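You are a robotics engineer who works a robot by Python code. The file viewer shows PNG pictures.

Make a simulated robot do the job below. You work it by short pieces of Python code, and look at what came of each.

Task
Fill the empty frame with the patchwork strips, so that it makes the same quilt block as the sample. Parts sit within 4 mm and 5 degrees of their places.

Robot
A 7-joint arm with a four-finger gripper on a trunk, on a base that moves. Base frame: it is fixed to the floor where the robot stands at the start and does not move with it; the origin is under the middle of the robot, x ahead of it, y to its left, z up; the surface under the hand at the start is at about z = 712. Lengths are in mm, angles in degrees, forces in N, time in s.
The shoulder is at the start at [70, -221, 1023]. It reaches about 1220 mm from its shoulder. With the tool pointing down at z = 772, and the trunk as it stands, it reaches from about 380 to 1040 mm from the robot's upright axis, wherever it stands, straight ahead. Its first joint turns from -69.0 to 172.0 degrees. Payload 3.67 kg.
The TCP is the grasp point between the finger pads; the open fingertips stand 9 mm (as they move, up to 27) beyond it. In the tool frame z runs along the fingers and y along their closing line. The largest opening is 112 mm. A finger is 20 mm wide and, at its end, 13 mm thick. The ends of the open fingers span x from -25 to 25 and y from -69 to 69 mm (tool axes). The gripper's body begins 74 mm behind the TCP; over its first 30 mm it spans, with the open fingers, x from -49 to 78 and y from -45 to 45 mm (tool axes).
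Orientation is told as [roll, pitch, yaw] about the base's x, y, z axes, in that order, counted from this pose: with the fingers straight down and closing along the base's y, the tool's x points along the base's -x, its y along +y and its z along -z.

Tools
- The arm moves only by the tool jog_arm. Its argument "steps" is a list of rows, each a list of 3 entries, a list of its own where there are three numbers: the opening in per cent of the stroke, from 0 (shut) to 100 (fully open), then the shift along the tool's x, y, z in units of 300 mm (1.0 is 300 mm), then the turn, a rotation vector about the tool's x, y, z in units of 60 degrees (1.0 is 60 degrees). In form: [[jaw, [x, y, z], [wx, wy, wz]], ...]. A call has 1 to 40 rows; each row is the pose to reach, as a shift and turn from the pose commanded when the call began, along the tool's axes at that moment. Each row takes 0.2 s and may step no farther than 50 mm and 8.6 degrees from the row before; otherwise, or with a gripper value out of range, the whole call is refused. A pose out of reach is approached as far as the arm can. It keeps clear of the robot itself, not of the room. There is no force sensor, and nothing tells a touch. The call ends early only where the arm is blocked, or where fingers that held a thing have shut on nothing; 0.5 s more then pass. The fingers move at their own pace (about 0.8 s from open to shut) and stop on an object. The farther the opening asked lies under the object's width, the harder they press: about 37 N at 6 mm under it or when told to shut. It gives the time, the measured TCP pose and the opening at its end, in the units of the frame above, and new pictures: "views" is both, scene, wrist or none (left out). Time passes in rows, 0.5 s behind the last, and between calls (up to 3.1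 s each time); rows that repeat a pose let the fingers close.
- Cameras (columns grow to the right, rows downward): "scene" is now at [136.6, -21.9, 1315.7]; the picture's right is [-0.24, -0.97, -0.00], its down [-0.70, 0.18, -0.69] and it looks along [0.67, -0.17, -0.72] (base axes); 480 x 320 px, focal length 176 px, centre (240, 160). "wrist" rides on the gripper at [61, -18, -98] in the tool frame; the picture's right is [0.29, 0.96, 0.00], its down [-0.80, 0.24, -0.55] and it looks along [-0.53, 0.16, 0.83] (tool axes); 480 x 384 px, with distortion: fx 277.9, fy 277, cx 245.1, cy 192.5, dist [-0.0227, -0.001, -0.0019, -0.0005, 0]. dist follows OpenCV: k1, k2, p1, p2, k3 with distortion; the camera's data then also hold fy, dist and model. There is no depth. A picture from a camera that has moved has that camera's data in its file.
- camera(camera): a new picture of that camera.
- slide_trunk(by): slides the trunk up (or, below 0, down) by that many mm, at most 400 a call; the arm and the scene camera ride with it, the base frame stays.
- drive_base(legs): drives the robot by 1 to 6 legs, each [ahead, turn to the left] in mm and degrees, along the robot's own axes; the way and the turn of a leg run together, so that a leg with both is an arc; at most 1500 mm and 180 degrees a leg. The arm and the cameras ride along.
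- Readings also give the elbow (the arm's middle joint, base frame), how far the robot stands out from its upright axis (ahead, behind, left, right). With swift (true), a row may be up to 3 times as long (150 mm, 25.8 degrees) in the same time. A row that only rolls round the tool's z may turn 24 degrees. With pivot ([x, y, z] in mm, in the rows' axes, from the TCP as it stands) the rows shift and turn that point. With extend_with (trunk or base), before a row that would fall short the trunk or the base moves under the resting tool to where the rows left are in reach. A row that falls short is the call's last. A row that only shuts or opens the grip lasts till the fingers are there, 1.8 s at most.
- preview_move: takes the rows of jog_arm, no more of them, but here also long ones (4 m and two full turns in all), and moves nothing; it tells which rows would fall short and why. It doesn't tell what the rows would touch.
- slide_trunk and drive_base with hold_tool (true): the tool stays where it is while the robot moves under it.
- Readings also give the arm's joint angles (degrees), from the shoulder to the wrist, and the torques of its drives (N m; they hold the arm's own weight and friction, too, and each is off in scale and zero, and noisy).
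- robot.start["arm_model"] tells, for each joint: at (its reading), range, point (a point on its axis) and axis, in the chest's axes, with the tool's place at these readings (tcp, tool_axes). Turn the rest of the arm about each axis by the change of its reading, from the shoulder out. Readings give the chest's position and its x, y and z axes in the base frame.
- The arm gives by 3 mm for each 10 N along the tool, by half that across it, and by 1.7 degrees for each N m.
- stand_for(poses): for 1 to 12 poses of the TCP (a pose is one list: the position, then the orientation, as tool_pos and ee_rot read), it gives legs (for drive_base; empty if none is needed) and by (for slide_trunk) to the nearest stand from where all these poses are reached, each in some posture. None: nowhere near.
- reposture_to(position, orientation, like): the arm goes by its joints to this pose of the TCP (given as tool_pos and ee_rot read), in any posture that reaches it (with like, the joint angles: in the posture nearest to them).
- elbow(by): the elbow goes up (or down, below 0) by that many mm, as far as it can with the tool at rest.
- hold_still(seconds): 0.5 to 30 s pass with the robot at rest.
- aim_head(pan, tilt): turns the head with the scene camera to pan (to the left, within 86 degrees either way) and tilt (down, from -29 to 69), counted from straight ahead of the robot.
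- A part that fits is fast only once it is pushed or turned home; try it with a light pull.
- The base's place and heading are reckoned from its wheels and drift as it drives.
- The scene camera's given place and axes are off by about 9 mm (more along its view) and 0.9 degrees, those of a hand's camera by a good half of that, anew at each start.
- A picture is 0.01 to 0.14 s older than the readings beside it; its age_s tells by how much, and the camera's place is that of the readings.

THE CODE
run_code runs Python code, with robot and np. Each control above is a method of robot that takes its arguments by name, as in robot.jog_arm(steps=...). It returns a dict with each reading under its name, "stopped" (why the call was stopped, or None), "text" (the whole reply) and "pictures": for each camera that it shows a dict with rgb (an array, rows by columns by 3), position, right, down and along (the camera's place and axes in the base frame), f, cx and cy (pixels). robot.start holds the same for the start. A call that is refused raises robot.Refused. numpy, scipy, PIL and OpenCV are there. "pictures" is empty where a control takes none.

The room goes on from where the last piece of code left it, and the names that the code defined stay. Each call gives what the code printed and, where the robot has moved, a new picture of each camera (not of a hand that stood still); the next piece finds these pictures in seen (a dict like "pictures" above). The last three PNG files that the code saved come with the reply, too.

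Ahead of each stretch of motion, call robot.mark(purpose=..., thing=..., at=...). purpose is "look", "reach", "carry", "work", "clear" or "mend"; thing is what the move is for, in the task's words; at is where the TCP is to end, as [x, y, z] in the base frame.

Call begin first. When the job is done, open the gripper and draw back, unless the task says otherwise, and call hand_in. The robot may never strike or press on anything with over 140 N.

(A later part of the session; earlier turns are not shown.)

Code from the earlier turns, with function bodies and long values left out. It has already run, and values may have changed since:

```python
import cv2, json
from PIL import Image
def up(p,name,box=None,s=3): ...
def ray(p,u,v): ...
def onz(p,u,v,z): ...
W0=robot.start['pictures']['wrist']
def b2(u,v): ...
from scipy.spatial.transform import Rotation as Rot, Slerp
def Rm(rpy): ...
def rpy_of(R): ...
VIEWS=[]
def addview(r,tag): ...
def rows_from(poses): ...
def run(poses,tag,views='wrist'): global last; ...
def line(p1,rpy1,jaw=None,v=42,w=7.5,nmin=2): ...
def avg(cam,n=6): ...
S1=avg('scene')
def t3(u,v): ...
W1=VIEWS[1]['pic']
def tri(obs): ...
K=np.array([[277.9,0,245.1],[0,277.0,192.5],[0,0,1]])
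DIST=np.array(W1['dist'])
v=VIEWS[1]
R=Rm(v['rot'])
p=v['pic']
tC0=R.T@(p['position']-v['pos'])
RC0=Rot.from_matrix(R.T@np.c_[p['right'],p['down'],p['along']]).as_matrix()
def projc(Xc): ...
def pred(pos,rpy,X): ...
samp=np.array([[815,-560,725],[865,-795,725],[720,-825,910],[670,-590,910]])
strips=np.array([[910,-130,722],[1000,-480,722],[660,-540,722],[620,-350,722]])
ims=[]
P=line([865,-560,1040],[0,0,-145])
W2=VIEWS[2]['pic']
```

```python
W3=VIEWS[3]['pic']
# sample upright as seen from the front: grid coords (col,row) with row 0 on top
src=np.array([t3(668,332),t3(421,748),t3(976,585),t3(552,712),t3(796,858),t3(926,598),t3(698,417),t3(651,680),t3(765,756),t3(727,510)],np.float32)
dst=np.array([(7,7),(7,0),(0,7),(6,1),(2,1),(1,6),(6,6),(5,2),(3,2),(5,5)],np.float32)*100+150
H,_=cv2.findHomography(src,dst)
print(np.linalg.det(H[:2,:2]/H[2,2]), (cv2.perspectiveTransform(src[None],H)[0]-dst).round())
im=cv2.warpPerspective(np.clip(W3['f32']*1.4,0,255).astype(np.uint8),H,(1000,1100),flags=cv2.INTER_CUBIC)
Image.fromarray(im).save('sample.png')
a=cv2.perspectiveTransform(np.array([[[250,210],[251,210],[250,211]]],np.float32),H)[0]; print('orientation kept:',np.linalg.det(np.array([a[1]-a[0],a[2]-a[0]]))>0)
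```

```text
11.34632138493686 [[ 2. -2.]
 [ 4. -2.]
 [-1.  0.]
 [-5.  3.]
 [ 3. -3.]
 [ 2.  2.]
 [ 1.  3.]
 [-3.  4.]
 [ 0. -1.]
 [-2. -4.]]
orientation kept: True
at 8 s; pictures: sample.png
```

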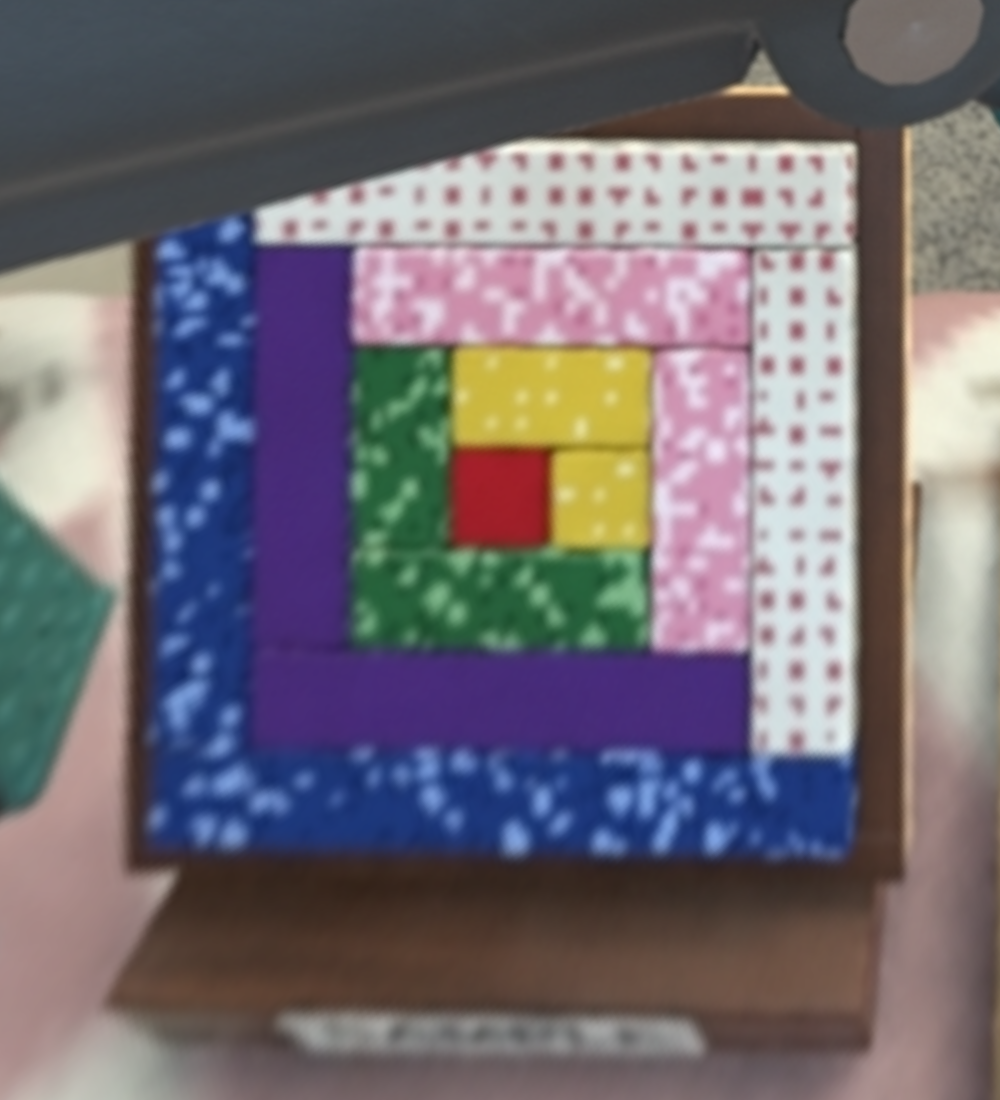

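```python
def cen(p,pts,z):
    X=np.array([onz(p,*t3(u,v),z) for u,v in pts]); 
    e=[np.linalg.norm(X[i]-X[(i+1)%len(X)]).round(1) for i in range(len(X))]
    return X.mean(0).round(1),e,X.round(0).tolist()
print('frame in',cen(W1,[(380,160),(953,65),(956,564),(535,616)],728))
print('frame out',cen(W1,[(325,122),(997,6),(985,583),(514,641)],728))
print('red',cen(W1,[(667,368),(735,359),(744,423),(679,430)],736))
for k,pts in {'Pk4':[(689,320),(752,326),(709,547),(655,543)],'G3':[(783,383),(846,382),(836,544),(780,546)],'G2':[(883,492),(997,503),(982,549),(874,538)],'W6':[(638,555),(952,616),(936,654),(630,597)],'B6':[(497,622),(806,672),(795,705),(494,658)]}.items(): print(k,cen(W2,pts,730))
for k,pts in {'Y2':[(183,139),(240,186),(175,271),(120,226)],'Pk3':[(386,273),(443,292),(411,448),(358,429)]}.items(): print(k,cen(W3,pts,730))
def crop(p,box,s,g=1.0):
    a=np.clip(p.get('f32',p['rgb']).astype(np.float32)*g,0,255).astype(np.uint8)
    im=Image.fromarray(a).crop(box); return im.resize((im.width*s,im.height*s),Image.BICUBIC)
crop(W2,(140,90,350,250),7).save('a.png')
crop(W3,(0,0,270,170),5).save('b.png')
im=cv2.warpPerspective(np.clip(W3['f32']*2.5,0,255).astype(np.uint8),H,(1000,1100),flags=cv2.INTER_CUBIC)
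Image.fromarray(im[450:950,100:600]).save('c.png')
```

```text
frame in (array([707.2,  -6.3, 728. ]), [np.float64(209.3), np.float64(210.1), np.float64(210.8), np.float64(210.9)], [[656.0, -146.0, 728.0], [568.0, 44.0, 728.0], [758.0, 134.0, 728.0], [847.0, -57.0, 728.0]])
frame out (array([706.7,  -6.9, 728. ]), [np.float64(239.5), np.float64(238.9), np.float64(240.3), np.float64(239.9)], [[649.0, -166.0, 728.0], [547.0, 51.0, 728.0], [764.0, 152.0, 728.0], [867.0, -65.0, 728.0]])
red (array([706.8,  -6.3, 736. ]), [np.float64(28.1), np.float64(28.2), np.float64(28.0), np.float64(27.6)], [[700.0, -25.0, 736.0], [688.0, 1.0, 736.0], [714.0, 12.0, 736.0], [725.0, -13.0, 736.0]])
Pk4 (array([ 813.2, -373.5,  730. ]), [np.float64(28.0), np.float64(117.2), np.float64(28.1), np.float64(117.3)], [[788.0, -320.0, 730.0], [815.0, -312.0, 730.0], [838.0, -427.0, 730.0], [811.0, -435.0, 730.0]])
G3 (array([ 868.7, -366.3,  730. ]), [np.float64(29.1), np.float64(87.7), np.float64(29.1), np.float64(88.3)], [[839.0, -331.0, 730.0], [865.0, -320.0, 730.0], [899.0, -401.0, 730.0], [872.0, -413.0, 730.0]])
G2 (array([ 939.8, -370.2,  730. ]), [np.float64(58.8), np.float64(27.5), np.float64(57.8), np.float64(26.9)], [[908.0, -365.0, 730.0], [964.0, -349.0, 730.0], [971.0, -376.0, 730.0], [916.0, -391.0, 730.0]])
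W6 (array([ 894.3, -446. ,  730. ]), [np.float64(175.3), np.float64(27.4), np.float64(176.1), np.float64(27.5)], [[805.0, -445.0, 730.0], [979.0, -420.0, 730.0], [984.0, -447.0, 730.0], [809.0, -472.0, 730.0]])
B6 (array([ 835.3, -513.5,  730. ]), [np.float64(176.3), np.float64(26.1), np.float64(176.8), np.float64(26.2)], [[746.0, -515.0, 730.0], [920.0, -486.0, 730.0], [925.0, -512.0, 730.0], [750.0, -541.0, 730.0]])
Y2 (array([ 661.6, -403.6,  730. ]), [np.float64(27.5), np.float64(57.3), np.float64(27.9), np.float64(56.1)], [[688.0, -389.0, 730.0], [692.0, -416.0, 730.0], [634.0, -418.0, 730.0], [632.0, -390.0, 730.0]])
Pk3 (array([ 682. , -515.8,  730. ]), [np.float64(27.2), np.float64(88.3), np.float64(28.1), np.float64(86.6)], [[713.0, -483.0, 730.0], [727.0, -506.0, 730.0], [651.0, -549.0, 730.0], [637.0, -525.0, 730.0]])
at 8 s; pictures: a.png, b.png, c.png
```

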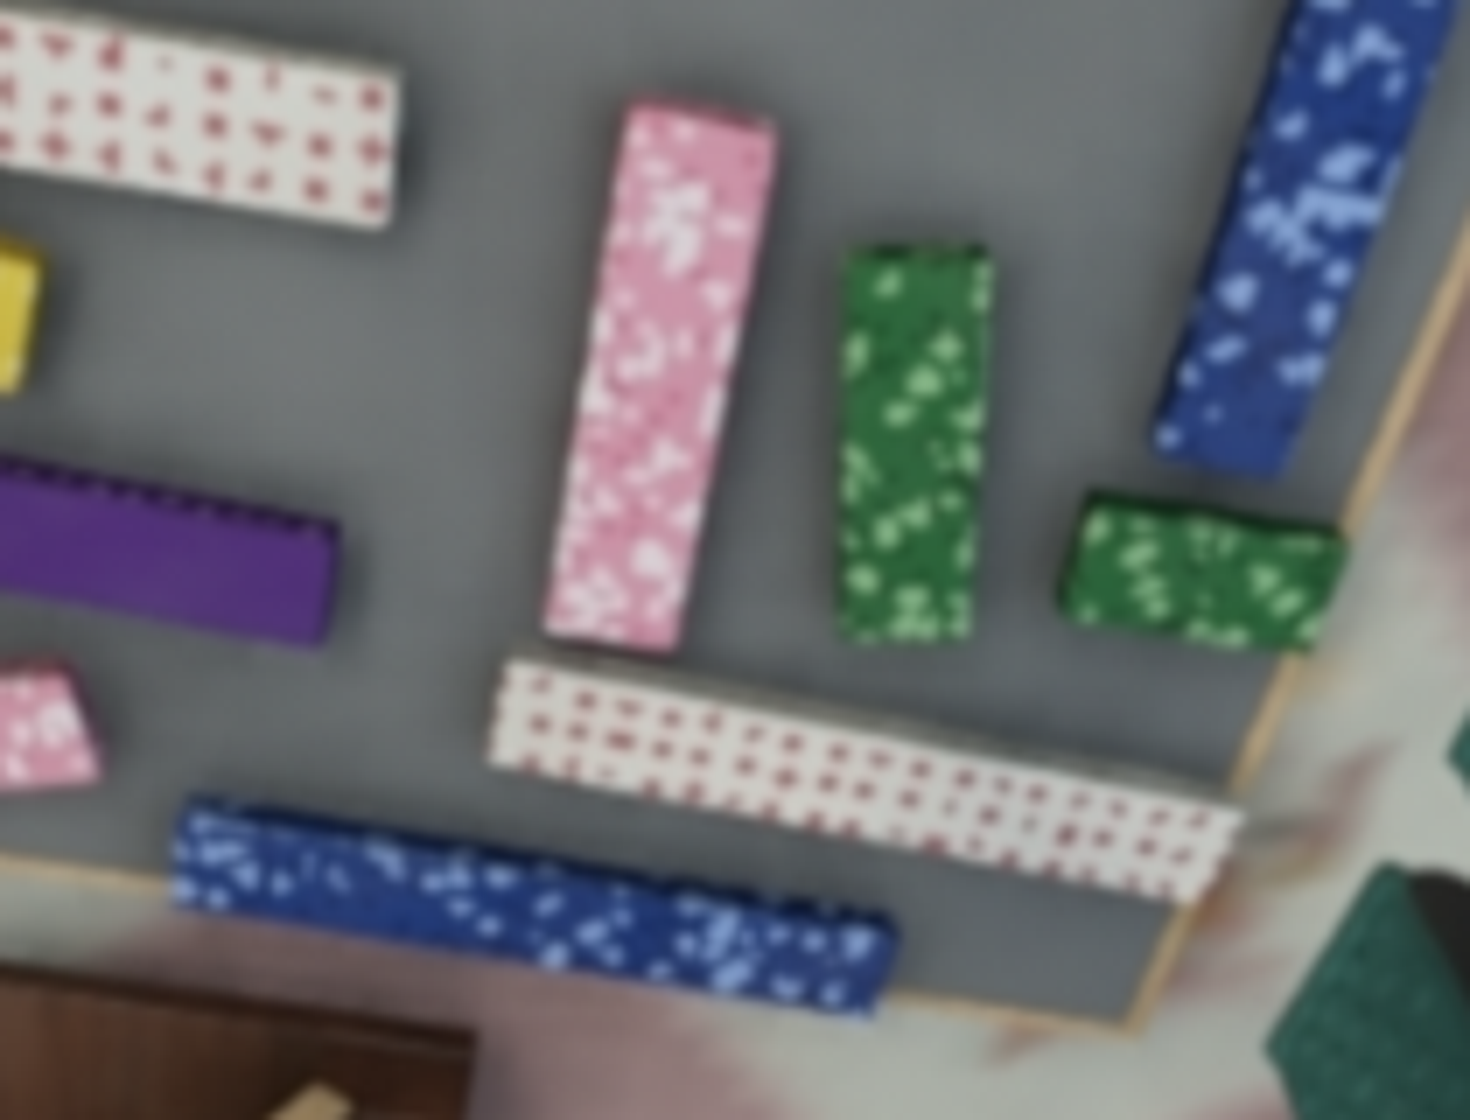

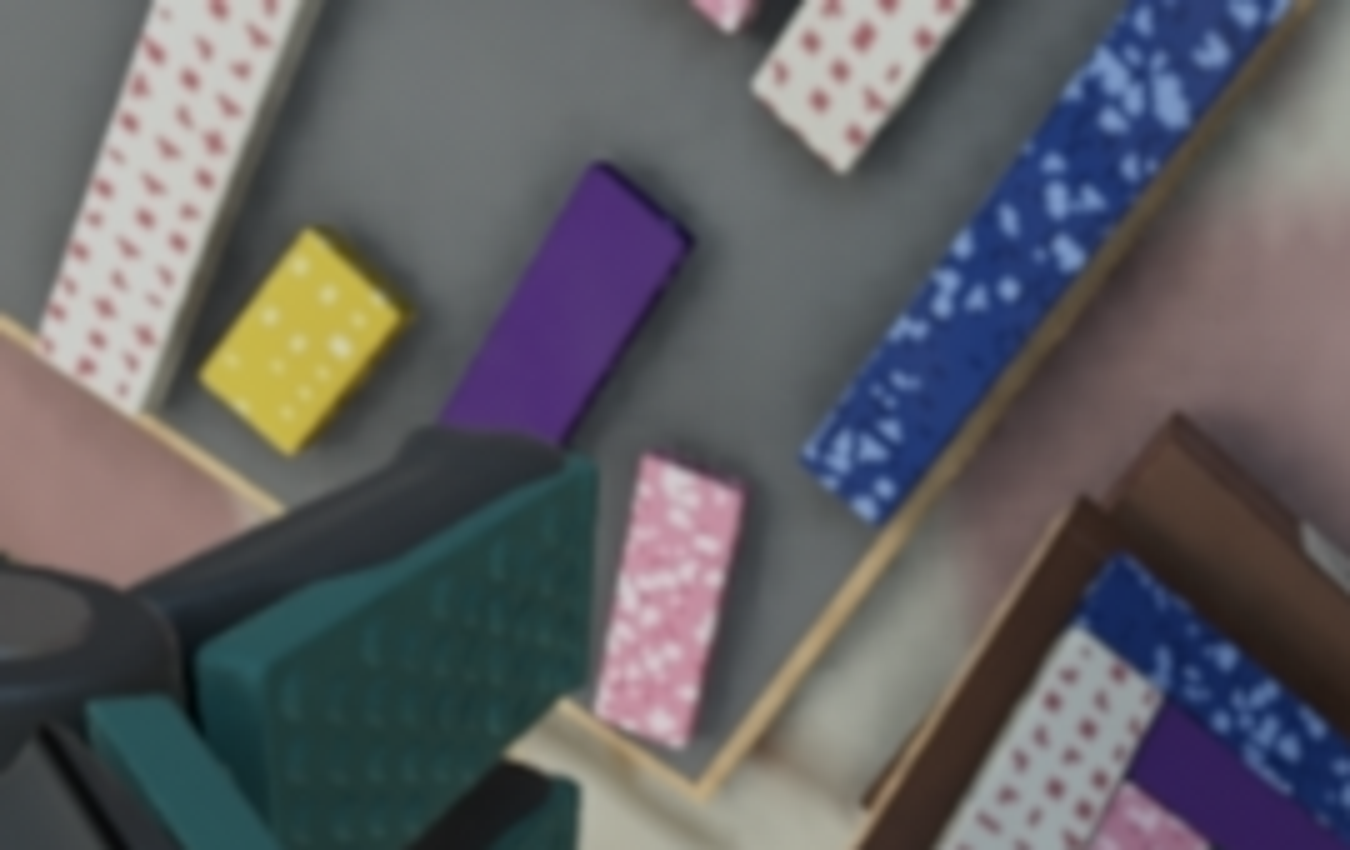

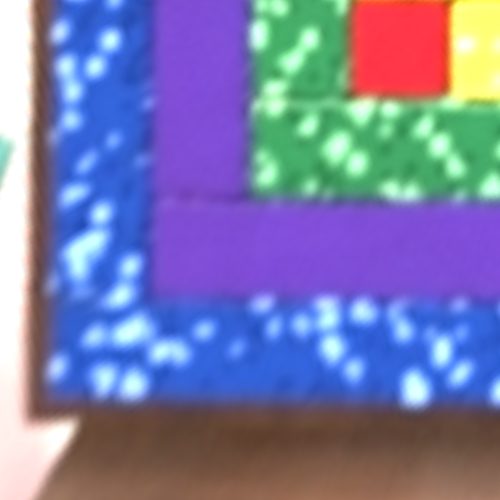

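```python
src_code = r'''
from scipy.optimize import least_squares
from scipy.ndimage import map_coordinates, gaussian_filter1d
from scipy.sparse import lil_matrix
NLEN={'R':1,'Y1':1,'Y2':2,'G2':2,'G3':3,'Pk3':3,'Pk4':4,'Pu4':4,'Pu5':5,'W5':5,'W6':6,'B6':6,'B7':7}
tCn=np.array([61.,-18.,-98.])
def Rz(a):
    a=np.radians(a); return np.array([[np.cos(a),-np.sin(a),0],[np.sin(a),np.cos(a),0],[0,0,1]])
def vnom(v):
    if 'nom' not in v:
        p=v['pic']; Rc=Rot.from_matrix(np.c_[p['right'],p['down'],p['along']]).as_matrix()@RCn.T
        R=Rot.from_matrix([Rc,Rm(v['rot']),v['cR']]).mean().as_matrix()
        v['nom']=((p['position']-R@tCn+v['pos']+v['cp']+COFF)/3,R)
    return v['nom']
def toolpose(i,X=None):
    X=X or PAR; p,R=vnom(VIEWS[i]); d=X.get(('v',i),np.zeros(6))
    return p+d[:3],Rot.from_rotvec(d[3:],degrees=True).as_matrix()@R
def handeye(X=None):
    X=X or PAR; h=X['he']; return tCn+h[:3],Rot.from_rotvec(h[3:],degrees=True).as_matrix()@RCn
def campose(i,X=None):
    p,R=toolpose(i,X); t,Rc=handeye(X); return p+R@t,R@Rc
def proj(i,P,X=None):
    c,R=campose(i,X); return projc((np.asarray(P,float)-c)@R)
def unproj(i,uv,z):
    c,R=campose(i); xy=cv2.undistortPoints(np.array(uv,float).reshape(-1,1,2),K,DIST)[:,0]
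    d=np.c_[xy,np.ones(len(xy))]@R.T; return c+d*((z-c[2])/d[:,2])[:,None]
SQ=np.array([[-1,-1],[1,-1],[1,1],[-1,1]],float)
def boxof(key,X=None):
    X=X or PAR; name,where=key[0],key[1]; pitch,gap,T=X['dim']
    z0=X['z'][0] if where.startswith('mat') else X['z'][1]
    x,y,a=X[key]; return np.array([x,y,z0+T/2]),Rz(a),np.array([NLEN[name]*pitch-gap,pitch-gap,T])/2
def corners(key,X=None):
    X=X or PAR
    if key=='frame':
        x,y,a=X['frame']; hi,ho,hr=X['fdim']; z=X['z'][1]
        L=np.vstack([np.c_[SQ*hi,np.full(4,z+hr)],np.c_[SQ*hi,np.full(4,z)],np.c_[SQ*ho,np.full(4,z+hr)]])
        return L@Rz(a).T+[x,y,0]
    c,R,h=boxof(key,X)
    return (np.vstack([np.c_[SQ,np.ones(4)],np.c_[SQ,-np.ones(4)]])*h)@R.T+c
def edges(key,cam):
    C=corners(key); out=[]; m=C[:4].mean(0)
    for k in range(4):
        a,b=k,(k+1)%4; mid=(C[a]+C[b])/2; n=mid-m; n/=np.linalg.norm(n); facing=(cam-mid)@n>0
        if key=='frame':
            out.append((a,b,'sil') if facing else (a+4,b+4,'bot'))
            if (cam-(C[a+8]+C[b+8])/2)@n<0: out.append((a+8,b+8,'sil'))
        elif facing: out+= [(a,b,'crease'),(a+4,b+4,'bot')]
        else: out.append((a,b,'sil'))
    return out
def hidden(cam,P,box,grow=0.0,beyond=False):
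    c,R,h=box; o=(cam-c)@R; d=(P-cam)@R; h=h+grow
    with np.errstate(divide='ignore',invalid='ignore'):
        t1=(-h-o)/d; t2=(h-o)/d
    tn=np.minimum(t1,t2).max(-1); tf=np.maximum(t1,t2).min(-1)
    return (tn<tf)&((tn<1)|beyond)
def img(i):
    p=VIEWS[i]['pic']; return p.get('f32',p['rgb']).astype(np.float32)
def measure(i,keys=None,rng=3.0,seg=10):
    v=VIEWS[i]; cam,Rc=campose(i); I=img(i); mask=v['mask']; out=[]
    for key in (keys or v['keys']):
        C=corners(key)
        for a,b,kind in edges(key,cam):
            ts=np.linspace(0,1,600); P=C[a]+(C[b]-C[a])*ts[:,None]; Xc=(P-cam)@Rc
            ok=(Xc[:,2]>20)&(np.abs(Xc[:,:2]).max(1)<1.1*Xc[:,2])
            if ok.sum()<10: continue
            ts,P=ts[ok],P[ok]; uv=proj(i,P)
            s=np.r_[0,np.cumsum(np.linalg.norm(np.diff(uv,axis=0),axis=1))]
            n=int((s[-1]-4)/seg+0.3)
            if n<1: continue
            ok=(uv[:,0]>5)&(uv[:,0]<474)&(uv[:,1]>5)&(uv[:,1]<378)
            ok&=~mask[np.clip(uv[:,1].round().astype(int),0,383),np.clip(uv[:,0].round().astype(int),0,479)]
            for k2 in v['keys']:
                if k2!=key and k2!='frame': ok&=~hidden(cam,P,boxof(k2),1.0 if kind!='bot' and key!='frame' else 2.5)
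            bs=np.linspace(2,s[-1]-2,n+1)
            for s0,s1 in zip(bs[:-1],bs[1:]):
                m=np.where((s>=s0)&(s<=s1))[0]
                if len(m)<3 or not ok[m].all(): continue
                tg=uv[m[-1]]-uv[m[0]]; tg/=np.linalg.norm(tg); nr=np.array([-tg[1],tg[0]]); mid=m[len(m)//2]
                rr=rng; w=1.0
                if kind!='sil' and key!='frame':
                    sw=abs((proj(i,P[mid]+[0,0,PAR['dim'][2]*(1 if kind=='bot' else -1)])-uv[mid])@nr)
                    light=key[0][0] in 'WY' or key[0][:2]=='Pk'
                    if sw<6:
                        if (kind=='crease')!=light: continue
                        w=0.5
                    else: rr=min(rng,sw*0.45)
                o=np.arange(-rr-2,rr+2.01,0.25)
                mm=m[np.linspace(0,len(m)-1,min(len(m),20)).astype(int)]
                Q=uv[mm][:,None,:]+o[None,:,None]*nr
                prof=np.stack([map_coordinates(I[...,c],[Q[...,1],Q[...,0]],order=1,mode='nearest').mean(0) for c in range(3)],-1)
                g=np.linalg.norm(gaussian_filter1d(prof,2.0,axis=0,order=1,mode='nearest'),axis=1)*4
                ins=np.where(np.abs(o)<=rr)[0]; j=ins[np.argmax(g[ins])]
                if j in(ins[0],ins[-1]) or g[j]<8: continue
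                off=o[j]+0.25*0.5*(g[j-1]-g[j+1])/(g[j-1]-2*g[j]+g[j+1])
                out.append((key,a,b,ts[mid],uv[mid]+off*nr,nr,w*min(1,g[j]/20),kind))
    return out
def pack(i):
    G={}
    for m in MEAS.get(i,[]): G.setdefault(m[0],[]).append(m)
    return {k:[np.array([m[j] for m in ms]) for j in range(1,7)] for k,ms in G.items()}
def res_edges(i,key,g,X):
    a,b,t,uv,nr,w=g; C=corners(key,X); P=C[a]+(C[b]-C[a])*t[:,None]
    return ((proj(i,P,X)-uv)*nr).sum(1)*w/0.45
def solve(views,free,iters=6,verbose=True):
    terms=[]
    for i in views:
        for key,g in pack(i).items():
            terms.append((lambda X,i=i,key=key,g=g:res_edges(i,key,g,X),[('v',i),'he',key,'z','fdim' if key=='frame' else 'dim'],True))
    terms+=[t for t in EXTRA]
    for k in free:
        if k in PRIOR: terms.append((lambda X,k=k:(X[k]-PRIOR[k][0])/PRIOR[k][1],[k],False))
    terms=[t for t in terms if any(k in free for k in t[1])]
    idx={};n=0
    for k in free: idx[k]=n; n+=len(PAR[k])
    for it in range(iters):
        Hs=np.eye(n)*1e-6; gs=np.zeros(n); allr=[]
        for f,deps,rob in terms:
            r=f(PAR); cols=[];J=[]
            for k in deps:
                if k not in idx: continue
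                for j in range(len(PAR[k])):
                    X=dict(PAR); x=PAR[k].copy(); x[j]+=1e-3; X[k]=x
                    J.append((f(X)-r)/1e-3); cols.append(idx[k]+j)
            J=np.array(J).T; w=1/(1+(r/(2.0 if it else 6.0))**2) if rob else np.ones(len(r))
            Hs[np.ix_(cols,cols)]+=J.T@(J*w[:,None]); gs[cols]+=J.T@(w*r)
            if rob: allr.append(r)
        d=-np.linalg.solve(Hs,gs)
        for k in free: PAR[k]=PAR[k]+d[idx[k]:idx[k]+len(PAR[k])]
        if np.abs(d).max()<0.01: break
    sd=np.sqrt(np.diag(np.linalg.inv(Hs)))
    for k in free: SD[k]=sd[idx[k]:idx[k]+len(PAR[k])]
    if verbose and allr: allr=np.concatenate(allr); print('n',len(allr),'median px',(np.median(np.abs(allr))*0.45).round(2))
def newview(i,keys,mask):
    VIEWS[i]['keys']=list(keys); VIEWS[i]['mask']=mask
    PAR.setdefault(('v',i),np.zeros(6)); PRIOR[('v',i)]=(np.zeros(6),np.array([.6,.6,.6,.15,.15,.15]))
def overlay(i,name,box=(0,0,480,384),s=3,gain=1.2,extra=None,pts=True):
    im=np.array(crop(VIEWS[i]['pic'],box,s,gain)); cam,Rc=campose(i)
    f=lambda uv:(((uv-np.array(box[:2])+0.5)*s-0.5)*16).round().astype(np.int32)
    for key in VIEWS[i]['keys']:
        C=corners(key)
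        for a,b,kind in edges(key,cam):
            P=C[a]+(C[b]-C[a])*np.linspace(0,1,40)[:,None]; Xc=(P-cam)@Rc
            ok=(Xc[:,2]>20)&(np.abs(Xc[:,:2]).max(1)<1.2*Xc[:,2])
            if kind=='bot':
                for k2 in VIEWS[i]['keys']:
                    if k2!=key and k2!='frame': ok&=~hidden(cam,P,boxof(k2))
            uv=f(proj(i,P[ok])) if ok.any() else []
            ii=np.where(ok)[0]
            for j in range(len(ii)-1):
                if ii[j+1]==ii[j]+1: cv2.line(im,tuple(int(x) for x in uv[j]),tuple(int(x) for x in uv[j+1]),(0,255,255),1,cv2.LINE_AA,4)
    if pts:
        for m in MEAS.get(i,[]): cv2.circle(im,tuple(int(x) for x in f(m[4])),32,(255,0,0),-1,cv2.LINE_AA,4)
    for uv in (extra or []): cv2.polylines(im,[f(uv)],True,(255,128,0),1,cv2.LINE_AA,4)
    Image.fromarray(im).save(name)
def show(keys):
    for k in keys: print(k,PAR[k].round(2),'+-',SD.get(k,np.zeros(1)).round(2))
'''
open('fit.py','w').write(src_code); exec(src_code)
np.set_printoptions(suppress=True,linewidth=160)
RCn=Rot.from_matrix([Rm(v['rot']).T@np.c_[v['pic']['right'],v['pic']['down'],v['pic']['along']] for v in VIEWS]).mean().as_matrix()
for v in VIEWS:
    p=v['pic']; Rc=np.c_[p['right'],p['down'],p['along']]@RCn.T
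    print((v['pos']-v['cp']).round(1),(p['position']-v['cR']@tCn-v['cp']).round(1),v['rot'],rpy_of(Rc).round(2))
COFF=np.array([-0.5,-1.0,0.3])
PAR={'he':np.zeros(6),'dim':np.array([30,2,10.]),'z':np.array([718.,726.]),'frame':np.array([707,-6.3,25.]),'fdim':np.array([105.2,120,2.])}
PRIOR={'he':(np.zeros(6),np.array([4,4,4,.5,.5,.5])),'dim':(np.array([30,2,10.]),np.array([1,1,3.])),'fdim':(np.array([105,120,2.5]),np.array([5,5,1.5]))}
SD={};MEAS={};EXTRA=[]
def from_end(p,a,b,c,n,z=729):
    A,B,Cc=[onz(p,*t3(*q),z)[:2] for q in (a,b,c)]; d=(Cc-B)/np.linalg.norm(Cc-B)
    return np.r_[(A+B)/2+d*(n*30-2)/2,np.degrees(np.arctan2(d[1],d[0]))]
PAR[('R','fr')]=np.array([706.8,-6.3,25])
PAR[('Pk4','mat')]=from_end(W2,(689,320),(752,326),(709,547),4)
PAR[('G3','mat')]=from_end(W2,(783,383),(846,382),(836,544),3)
PAR[('G2','mat')]=from_end(W2,(885,492),(877,538),(982,549),2)
PAR[('W6','mat')]=from_end(W2,(638,555),(630,597),(936,654),6)
PAR[('B6','mat')]=from_end(W2,(497,620),(494,658),(795,705),6)
PAR[('B7','mat')]=from_end(W2,(918,466),(968,474),(1143,4),7)
PAR[('W5','mat')]=from_end(W2,(591,303),(586,367),(360,332),5)
PAR[('Pu5','mat')]=from_end(W2,(563,500),(558,547),(350,509),5)
PAR[('Y2','mat')]=from_end(W3,(175,271),(120,226),(183,139),2)
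PAR[('Pk3','mat')]=from_end(W3,(411,448),(358,429),(386,273),3)
PAR[('Y1','mat')]=from_end(W1,(828,693),(882,695),(876,733),1)
PAR[('Pu4','mat')]=from_end(W0,(512,558),(470,557),(492,698),4)
M_open=np.zeros((384,480),np.uint8)
cv2.fillPoly(M_open,[(np.array([(0,335),(80,350),(235,275),(255,252),(325,258),(360,275),(358,415),(305,455),(350,465),(348,570),(280,650),(278,735),(380,742),(445,805),(452,875),(485,850),(1030,945),(1045,975),(1060,935),(1035,925),(960,715),(1010,640),(1065,645),(1038,595),(1100,493),(1170,510),(1195,570),(1295,680),(1400,700),(1432,765),(1330,940),(1300,1000),(1400,1152),(0,1152)])/3).astype(np.int32)],1)
M_open=cv2.dilate(M_open,np.ones((9,9),np.uint8))>0
WORLD=['frame']+[k for k in PAR if isinstance(k,tuple)]
for k in WORLD[1:]: PRIOR[k]=(PAR[k].copy(),np.array([10,10,5.]))
for i in range(4): newview(i,WORLD,M_open)
for i in (0,2,3): overlay(i,f'o{i}.png',s=2)
```

```text
[0. 0. 0.] [ 0.2 -1.2  1. ] [ 0.1  0.  -0.1] [-0.02  0.   -0.  ]
[-0.7 -1.5 -0.3] [ 0.5 -4.4  0. ] [0.2 0.  0. ] [ 0.17 -0.03 -0.01]
[-1.1 -1.1  1. ] [-1.1 -1.7  2.7] [  0.3   0.1 -85. ] [  0.32   0.17 -85.06]
[-0.3 -1.   0.2] [-0.4 -2.9  1.6] [  -0.4    0.2 -145.3] [  -0.26    0.16 -145.32]
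at 8 s; pictures: o0.png, o2.png, o3.png
```

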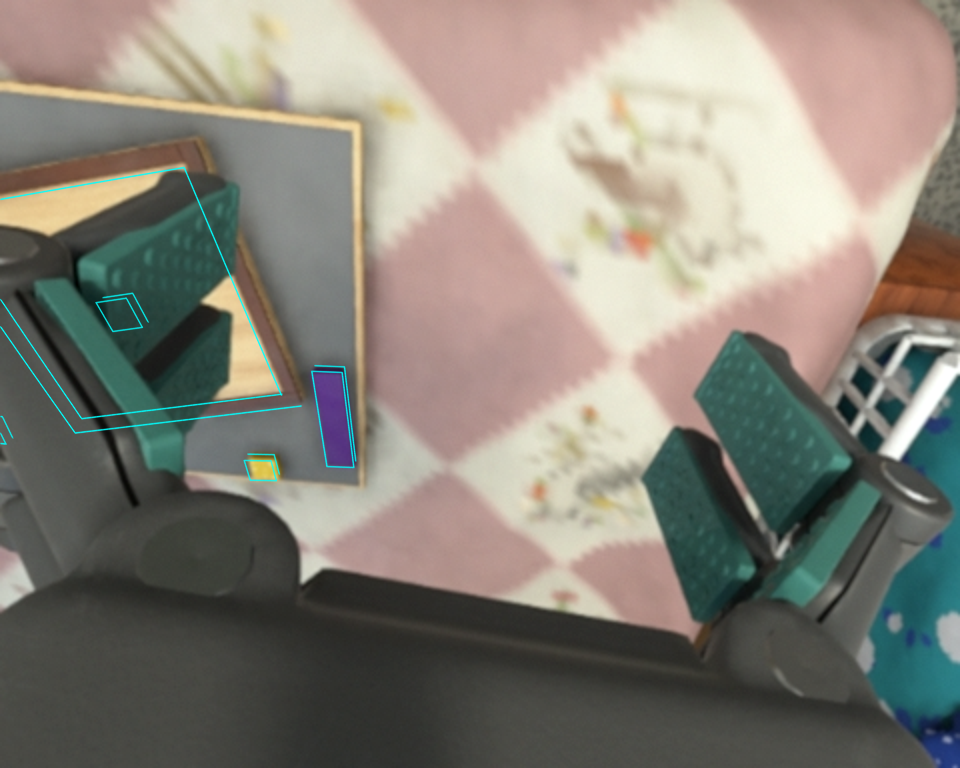

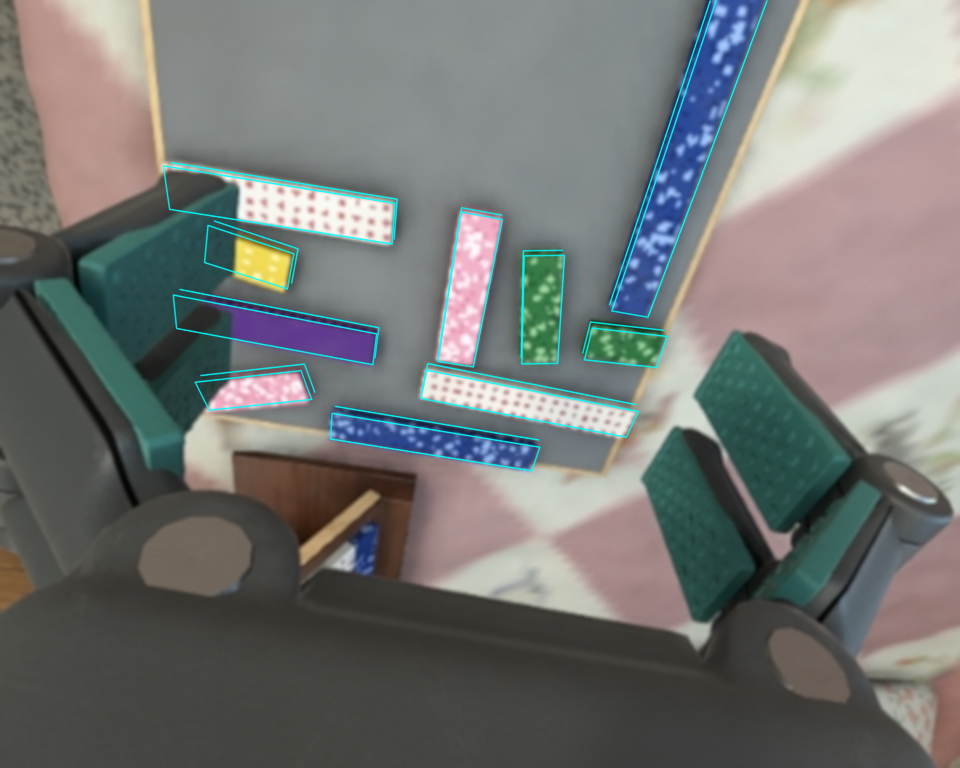

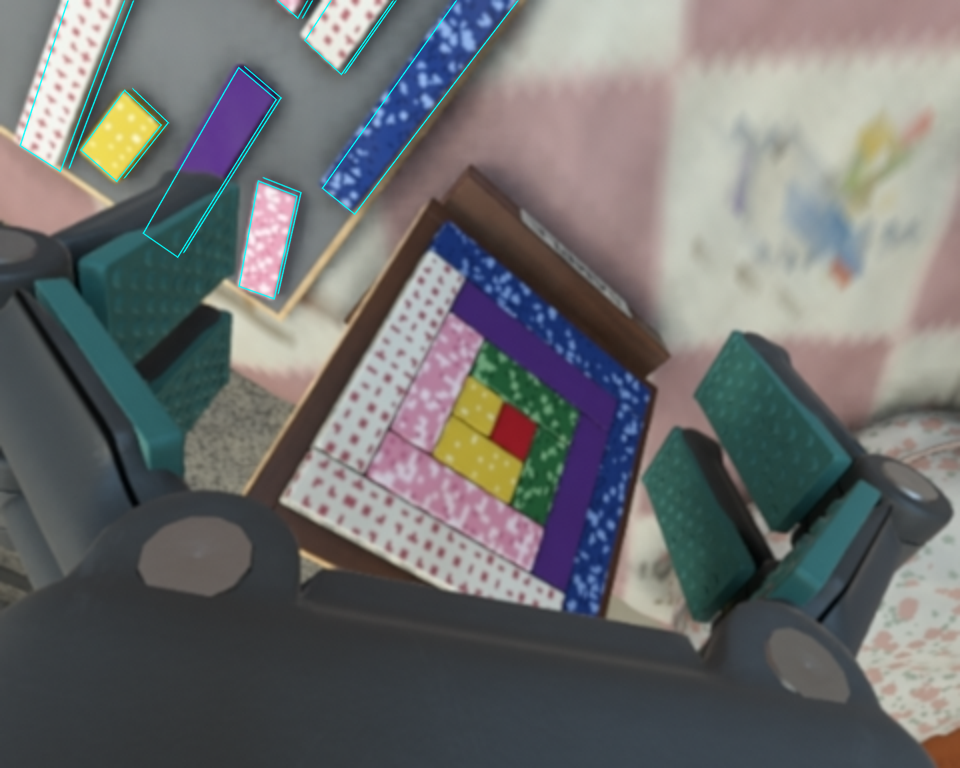

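```python
def allfree(views):
    ks=['he','dim','z','fdim']+[('v',i) for i in views]
    for i in views:
        for k in VIEWS[i]['keys']:
            if k not in ks: ks.append(k)
    return ks
for rng in (4,3,2):
    for i in range(4): MEAS[i]=measure(i,rng=rng)
    solve(range(4),allfree(range(4)))
show(allfree(range(4)))
def topmap(name,keys,extra=[]):
    s=1.6; im=np.full((int(560*s),int(900*s),3),230,np.uint8)
    f=lambda P:np.c_[(280-P[:,1])*s,(1040-P[:,0])*s].round().astype(np.int32)
    for k in keys:
        C=corners(k); cv2.polylines(im,[f(C[:4])],True,(0,0,0),1)
        if k!='frame':
            cv2.putText(im,k[0],tuple(int(x) for x in f(C.mean(0)[None])[0]-[14,-4]),0,0.45,(0,0,200),1)
            if k[1]=='mat':
                c,R,h=boxof(k)
                for sg in(-1,1): cv2.polylines(im,[f((np.c_[SQ*[25,6.5],np.zeros(4)]+[0,sg*(18+6.5),0])@R.T+c)],True,(255,0,0),1)
    Image.fromarray(im).save(name)
topmap('map.png',WORLD)
Wm=dict(rgb=None,f32=np.mean([img(i) for i in (1,2,3)],0))
a=crop(Wm,(30,75,140,225),7,2.0); b=crop(Wm,(315,160,435,320),7,2.0)
o=Image.new('RGB',(a.width+b.width,b.height)); o.paste(a,(0,0)); o.paste(b,(a.width,0)); o.save('f.png')
```

```text
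n 367 median px 0.12
n 369 median px 0.1
n 367 median px 0.1
he [ 1.34 -0.3   0.01 -0.26 -0.13 -0.21] +- [1.49 1.68 4.   0.15 0.14 0.2 ]
dim [29.75  0.88  5.85] +- [0.18 0.24 0.71]
z [723.12 726.16] +- [4.34 4.33]
fdim [105.68 120.41   2.55] +- [0.48 0.58 0.86]
('v', 0) [ 0.14 -0.02  0.11 -0.03 -0.07  0.03] +- [0.58 0.58 0.57 0.14 0.12 0.13]
('v', 1) [-0.17 -0.03 -0.19  0.04  0.03 -0.  ] +- [0.56 0.57 0.55 0.12 0.12 0.13]
('v', 2) [ 0.02  0.03  0.05  0.03 -0.01  0.04] +- [0.56 0.56 0.57 0.12 0.13 0.12]
('v', 3) [-0.01 -0.03  0.04 -0.    0.   -0.04] +- [0.58 0.58 0.57 0.13 0.13 0.13]
frame [705.16  -2.77  25.28] +- [1.39 1.35 0.24]
('R', 'fr') [706.6   -2.62  25.24] +- [1.47 1.42 2.35]
('Pk4', 'mat') [ 814.36 -372.43  -78.99] +- [1.28 1.29 0.45]
('G3', 'mat') [ 869.62 -364.32  -67.34] +- [1.45 1.46 0.77]
('G2', 'mat') [ 942.36 -369.9    12.22] +- [1.75 1.71 2.72]
('W6', 'mat') [ 896.58 -445.69    7.59] +- [1.5  1.44 0.36]
('B6', 'mat') [ 836.93 -513.08    9.83] +- [1.48 1.36 0.29]
('B7', 'mat') [ 909.38 -240.73  101.16] +- [1.58 1.52 0.31]
('W5', 'mat') [ 677.66 -358.11 -168.44] +- [1.23 1.01 0.37]
('Pu5', 'mat') [ 689.45 -453.49 -171.43] +- [1.33 1.19 0.69]
('Y2', 'mat') [ 662.45 -405.55    1.05] +- [1.16 1.06 0.96]
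('Pk3', 'mat') [ 682.7  -518.15   28.71] +- [1.39 1.31 0.85]
('Y1', 'mat') [862.14 124.77  15.6 ] +- [2.08 2.06 5.  ]
('Pu4', 'mat') [775.47 189.29  15.85] +- [2.29 1.81 0.97]
at 8 s; pictures: map.png, f.png
```

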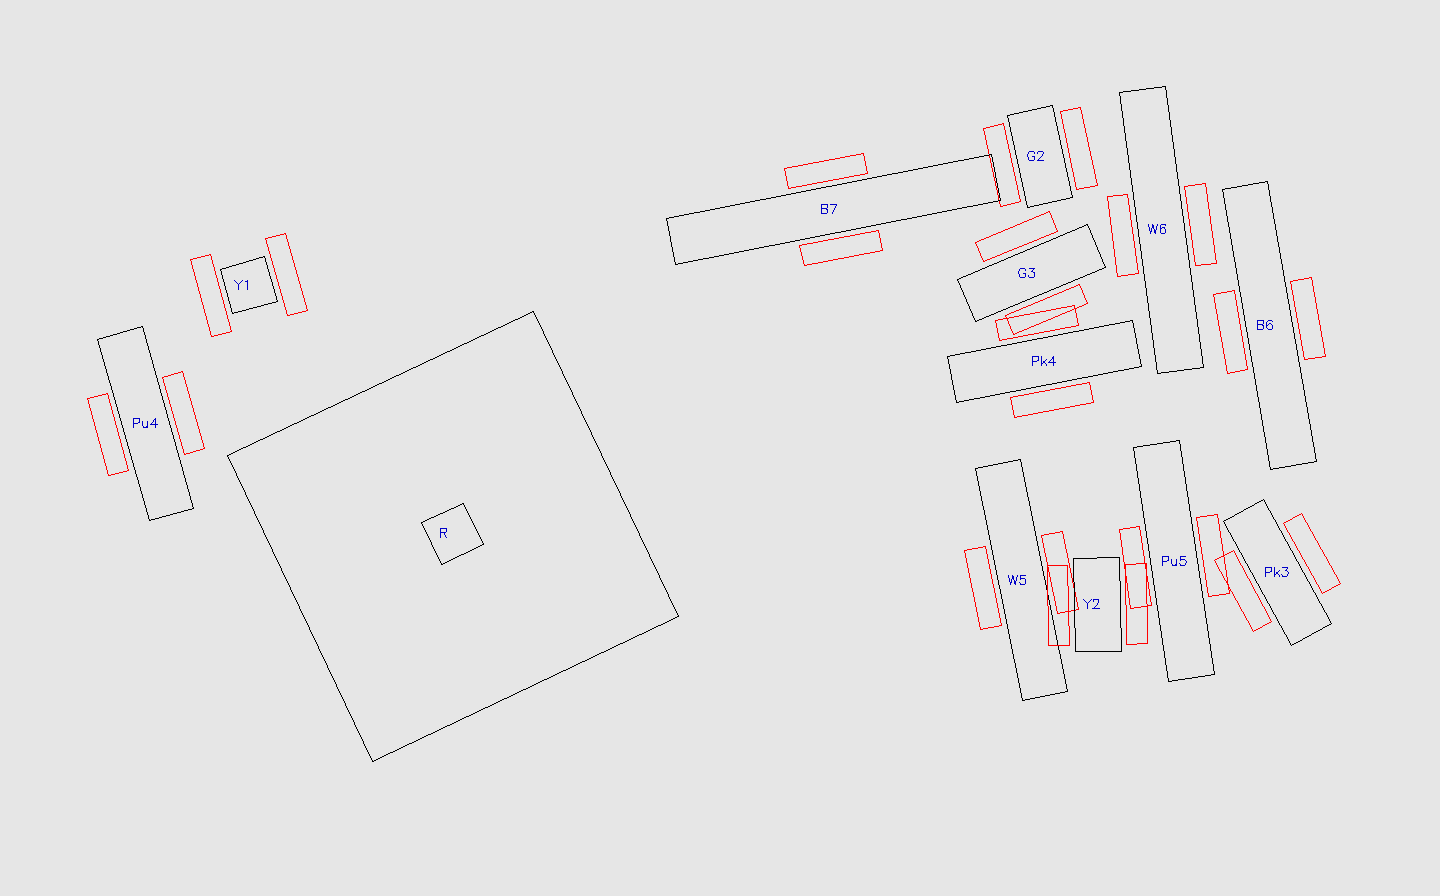

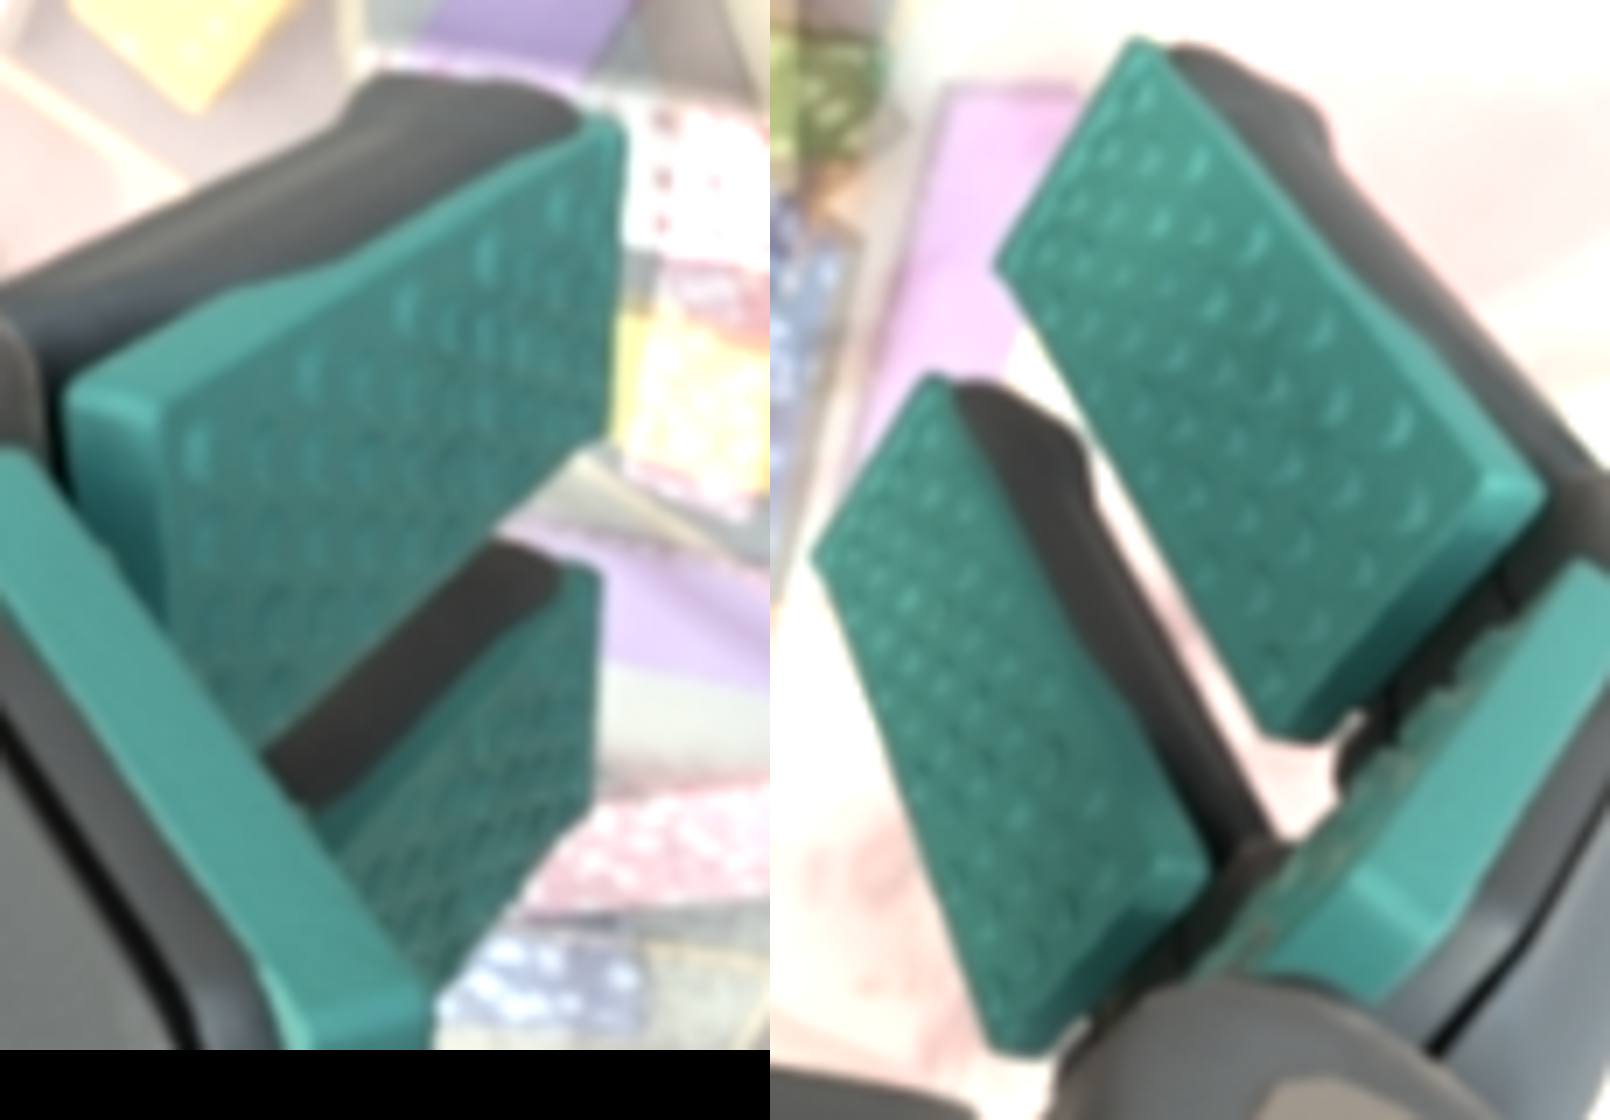

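```python
fl=lambda u,v:(30+(u+.5)/7-.5,75+(v+.5)/7-.5); fr=lambda u,v:(315+(u-770+.5)/7-.5,160+(v+.5)/7-.5)
FU=np.array([fl(628,120),fl(611,438),fl(604,573),fl(596,808),fr(1133,32),fr(992,266),fr(930,368),fr(809,555)])
def padpts(x1,x2,h,z): return np.array([[x,s*h,z] for s in(-1,1) for x in(x1,x2,-x2,-x1)])
def ptool(P,X=None):
    t,Rc=handeye(X); return projc((np.asarray(P,float)-t)@Rc)
def toolray(uv):
    t,Rc=handeye(); xy=cv2.undistortPoints(np.array(uv,float).reshape(-1,1,2),K,DIST)[:,0]; return t,np.c_[xy,np.ones(len(xy))]@Rc.T
def ontool(uv,axis,val):
    t,d=toolray(uv); return t+d*((val-t[axis])/d[:,axis])[:,None]
print(ontool(FU,2,9).round(1))
def f(x):
    X=dict(PAR); X['he']=x[:6]; return np.r_[(ptool(padpts(x[6],x[7],56.05,9),X)-FU).ravel()/0.5,(x[3:6]-PAR['he'][3:])/0.2]
s=least_squares(f,np.r_[PAR['he'],25,5]); print(s.x.round(2),s.fun.round(1))
print('pad root corners',ontool([fl(160,410)],1,-56).round(1),ontool([fr(1490,490),fr(1262,728),fr(995,1050)],1,56).round(1))
# sample pose
ob=np.c_[(dst-500)/100*30*[1,-1],np.zeros(len(dst))].astype(np.float64)
ok,rv,tv=cv2.solvePnP(ob,src.astype(np.float64),K,DIST); c,Rc=campose(3); Rs=Rc@cv2.Rodrigues(rv)[0]; ts=c+Rc@tv[:,0]
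print(ts.round(),Rs.round(3)); SAMP=np.array([ts+Rs@[a*120,b*120,z] for z in(-5,-20) for a,b in SQ]); print(SAMP.round())
```

```text
[[ 23.7 -55.3   9. ]
 [  4.8 -55.3   9. ]
 [ -4.3 -55.3   9. ]
 [-22.2 -55.    9. ]
 [ 23.5  49.3   9. ]
 [  4.9  49.5   9. ]
 [ -4.2  49.6   9. ]
 [-22.8  49.2   9. ]]
[ 5.43  1.63 -7.57 -0.21 -0.18 -0.23 24.79  4.88] [ 0.2  0.9  0.2 -0.7  0.2 -1.  -0.9  1.2  0.5 -0.1 -0.4 -0.1 -0.7 -0.1  0.6 -0.   0.3 -0.3 -0.1]
pad root corners [[ 24.1 -56.  -33.4]] [[ 19.8  56.  -27.9]
 [  0.9  56.  -26.7]
 [-29.   56.  -27.2]]
[ 780. -695.  858.] [[-0.191 -0.483  0.855]
 [ 0.982 -0.085  0.171]
 [-0.01   0.871  0.491]]
[[ 857. -803.  752.]
 [ 811. -567.  750.]
 [ 695. -588.  959.]
 [ 741. -823.  962.]
 [ 844. -805.  745.]
 [ 798. -570.  743.]
 [ 682. -590.  952.]
 [ 728. -826.  954.]]
at 8 s; pictures: none, as the robot has not moved
```

```python
PAR['pad']=np.array([24.8,4.9]); PRIOR['pad']=(np.array([24.8,5.]),np.array([.5,.5]))
EXTRA=[(lambda X:(ptool(padpts(X['pad'][0],X['pad'][1],56.05,9),X)-FU).ravel()/0.5,['he','pad'],False)]
PRIOR['he']=(np.zeros(6),np.array([6,6,6,.5,.5,.5]))
PRIOR['dim']=(np.array([30,1.5,10.]),np.array([1,1,.5]))
for rng in (3,2,2):
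    solve(range(4),allfree(range(4))+['pad'])
    for i in range(4): MEAS[i]=measure(i,rng=rng)
show(allfree(range(4))+['pad'])
print('pad root corners',ontool([fl(160,410)],1,-56).round(1),ontool([fr(1490,490),fr(1262,728),fr(995,1050)],1,56).round(1))
P=line([662,-407,815],[0,0,-86],jaw=68)
print(robot.preview_move(steps=rows_from(P))['text'])
```

```text
n 367 median px 0.11
n 366 median px 0.11
n 364 median px 0.1
he [ 5.7   1.65 -7.38 -0.18 -0.33 -0.26] +- [0.3  0.36 0.22 0.12 0.12 0.09]
dim [29.74  0.88  9.31] +- [0.16 0.23 0.41]
z [726.74 732.52] +- [1.43 1.61]
fdim [106.16 120.84   2.76] +- [0.45 0.54 0.85]
('v', 0) [-0.08  0.17  0.02  0.06  0.02  0.04] +- [0.56 0.58 0.57 0.13 0.11 0.12]
('v', 1) [ 0.2  -0.03 -0.21  0.01  0.04  0.02] +- [0.54 0.56 0.55 0.11 0.11 0.13]
('v', 2) [ 0.06 -0.41  0.03 -0.06 -0.03  0.07] +- [0.54 0.55 0.55 0.12 0.12 0.12]
('v', 3) [-0.23  0.15  0.16  0.08  0.07 -0.04] +- [0.57 0.57 0.57 0.13 0.12 0.13]
frame [702.89  -1.29  25.36] +- [0.84 0.77 0.16]
('R', 'fr') [703.09  -1.25  25.32] +- [0.96 0.8  2.3 ]
('Pk4', 'mat') [ 815.96 -370.6   -78.9 ] +- [0.77 0.85 0.42]
('G3', 'mat') [ 871.54 -362.75  -67.27] +- [0.92 0.94 0.75]
('G2', 'mat') [ 944.51 -369.18   11.86] +- [1.27 1.1  2.85]
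('W6', 'mat') [ 898.78 -444.18    7.77] +- [0.93 0.8  0.3 ]
('B6', 'mat') [ 838.94 -512.11    9.78] +- [0.96 0.79 0.22]
('B7', 'mat') [ 910.99 -239.22  101.41] +- [1.   1.09 0.24]
('W5', 'mat') [ 678.68 -356.51 -168.37] +- [1.1  0.72 0.32]
('Pu5', 'mat') [ 690.53 -452.75 -171.2 ] +- [1.16 0.88 0.65]
('Y2', 'mat') [ 663.78 -404.13    1.05] +- [1.04 0.78 0.95]
('Pk3', 'mat') [ 684.56 -517.26   28.88] +- [1.08 0.94 0.84]
('Y1', 'mat') [859.97 126.86  15.59] +- [1.4  1.32 5.  ]
('Pu4', 'mat') [773.48 192.08  15.39] +- [1.62 1.16 0.95]
pad [24.81  4.89] +- [0.14 0.13]
pad root corners [[ 26.3 -56.  -37.8]] [[ 25.   56.  -37.1]
 [  6.6  56.  -36. ]
 [-22.5  56.  -36.6]]
every row is in reach
at 8 s; pictures: scene, wrist
```

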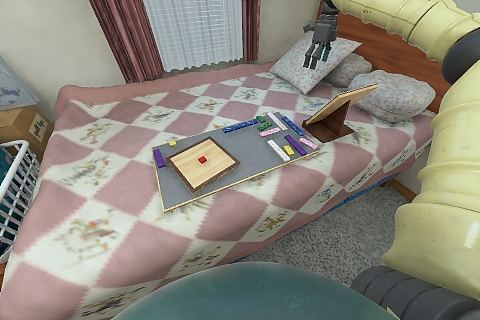

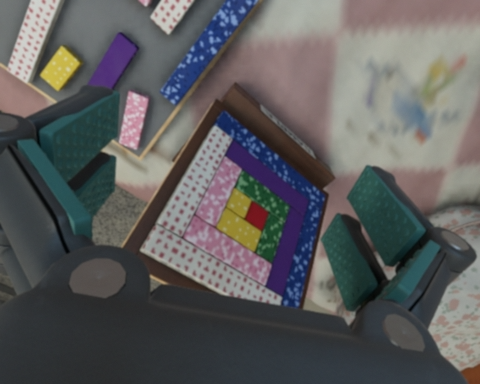

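```python
robot.mark(purpose='reach',thing='two-cell yellow strip',at=[664,-406,751])
P=line([664,-405,800],[0,0,-86],jaw=68)
r=run(P,'above Y2','both'); VIEWS[-1]['pic']=avg('wrist',4)
up(VIEWS[-1]['pic'],'a.png'); up(r['pictures']['scene'],'b.png',(230,20,480,220),5)
```

```text
above Y2 | view 4 | stopped None | t 10.9 | pos [662.1, -402.9, 799.6] cmd [ 664. -405.  800.] | rot [0.1, 0.0, -86.2] cmd [  0.   0. -86.] | open 76.3
   q [113.3, 67.9, 61.7, 112.1, 95.5, 80.8, -52.2] tq [35.77, -15.59, 11.81, -5.21, -0.39, -0.14, 0.11] elbow [285.0, -692.3, 1095.6] chest [1.2, -1.2, 1023.8]
at 11 s; pictures: scene, wrist, a.png, b.png
```

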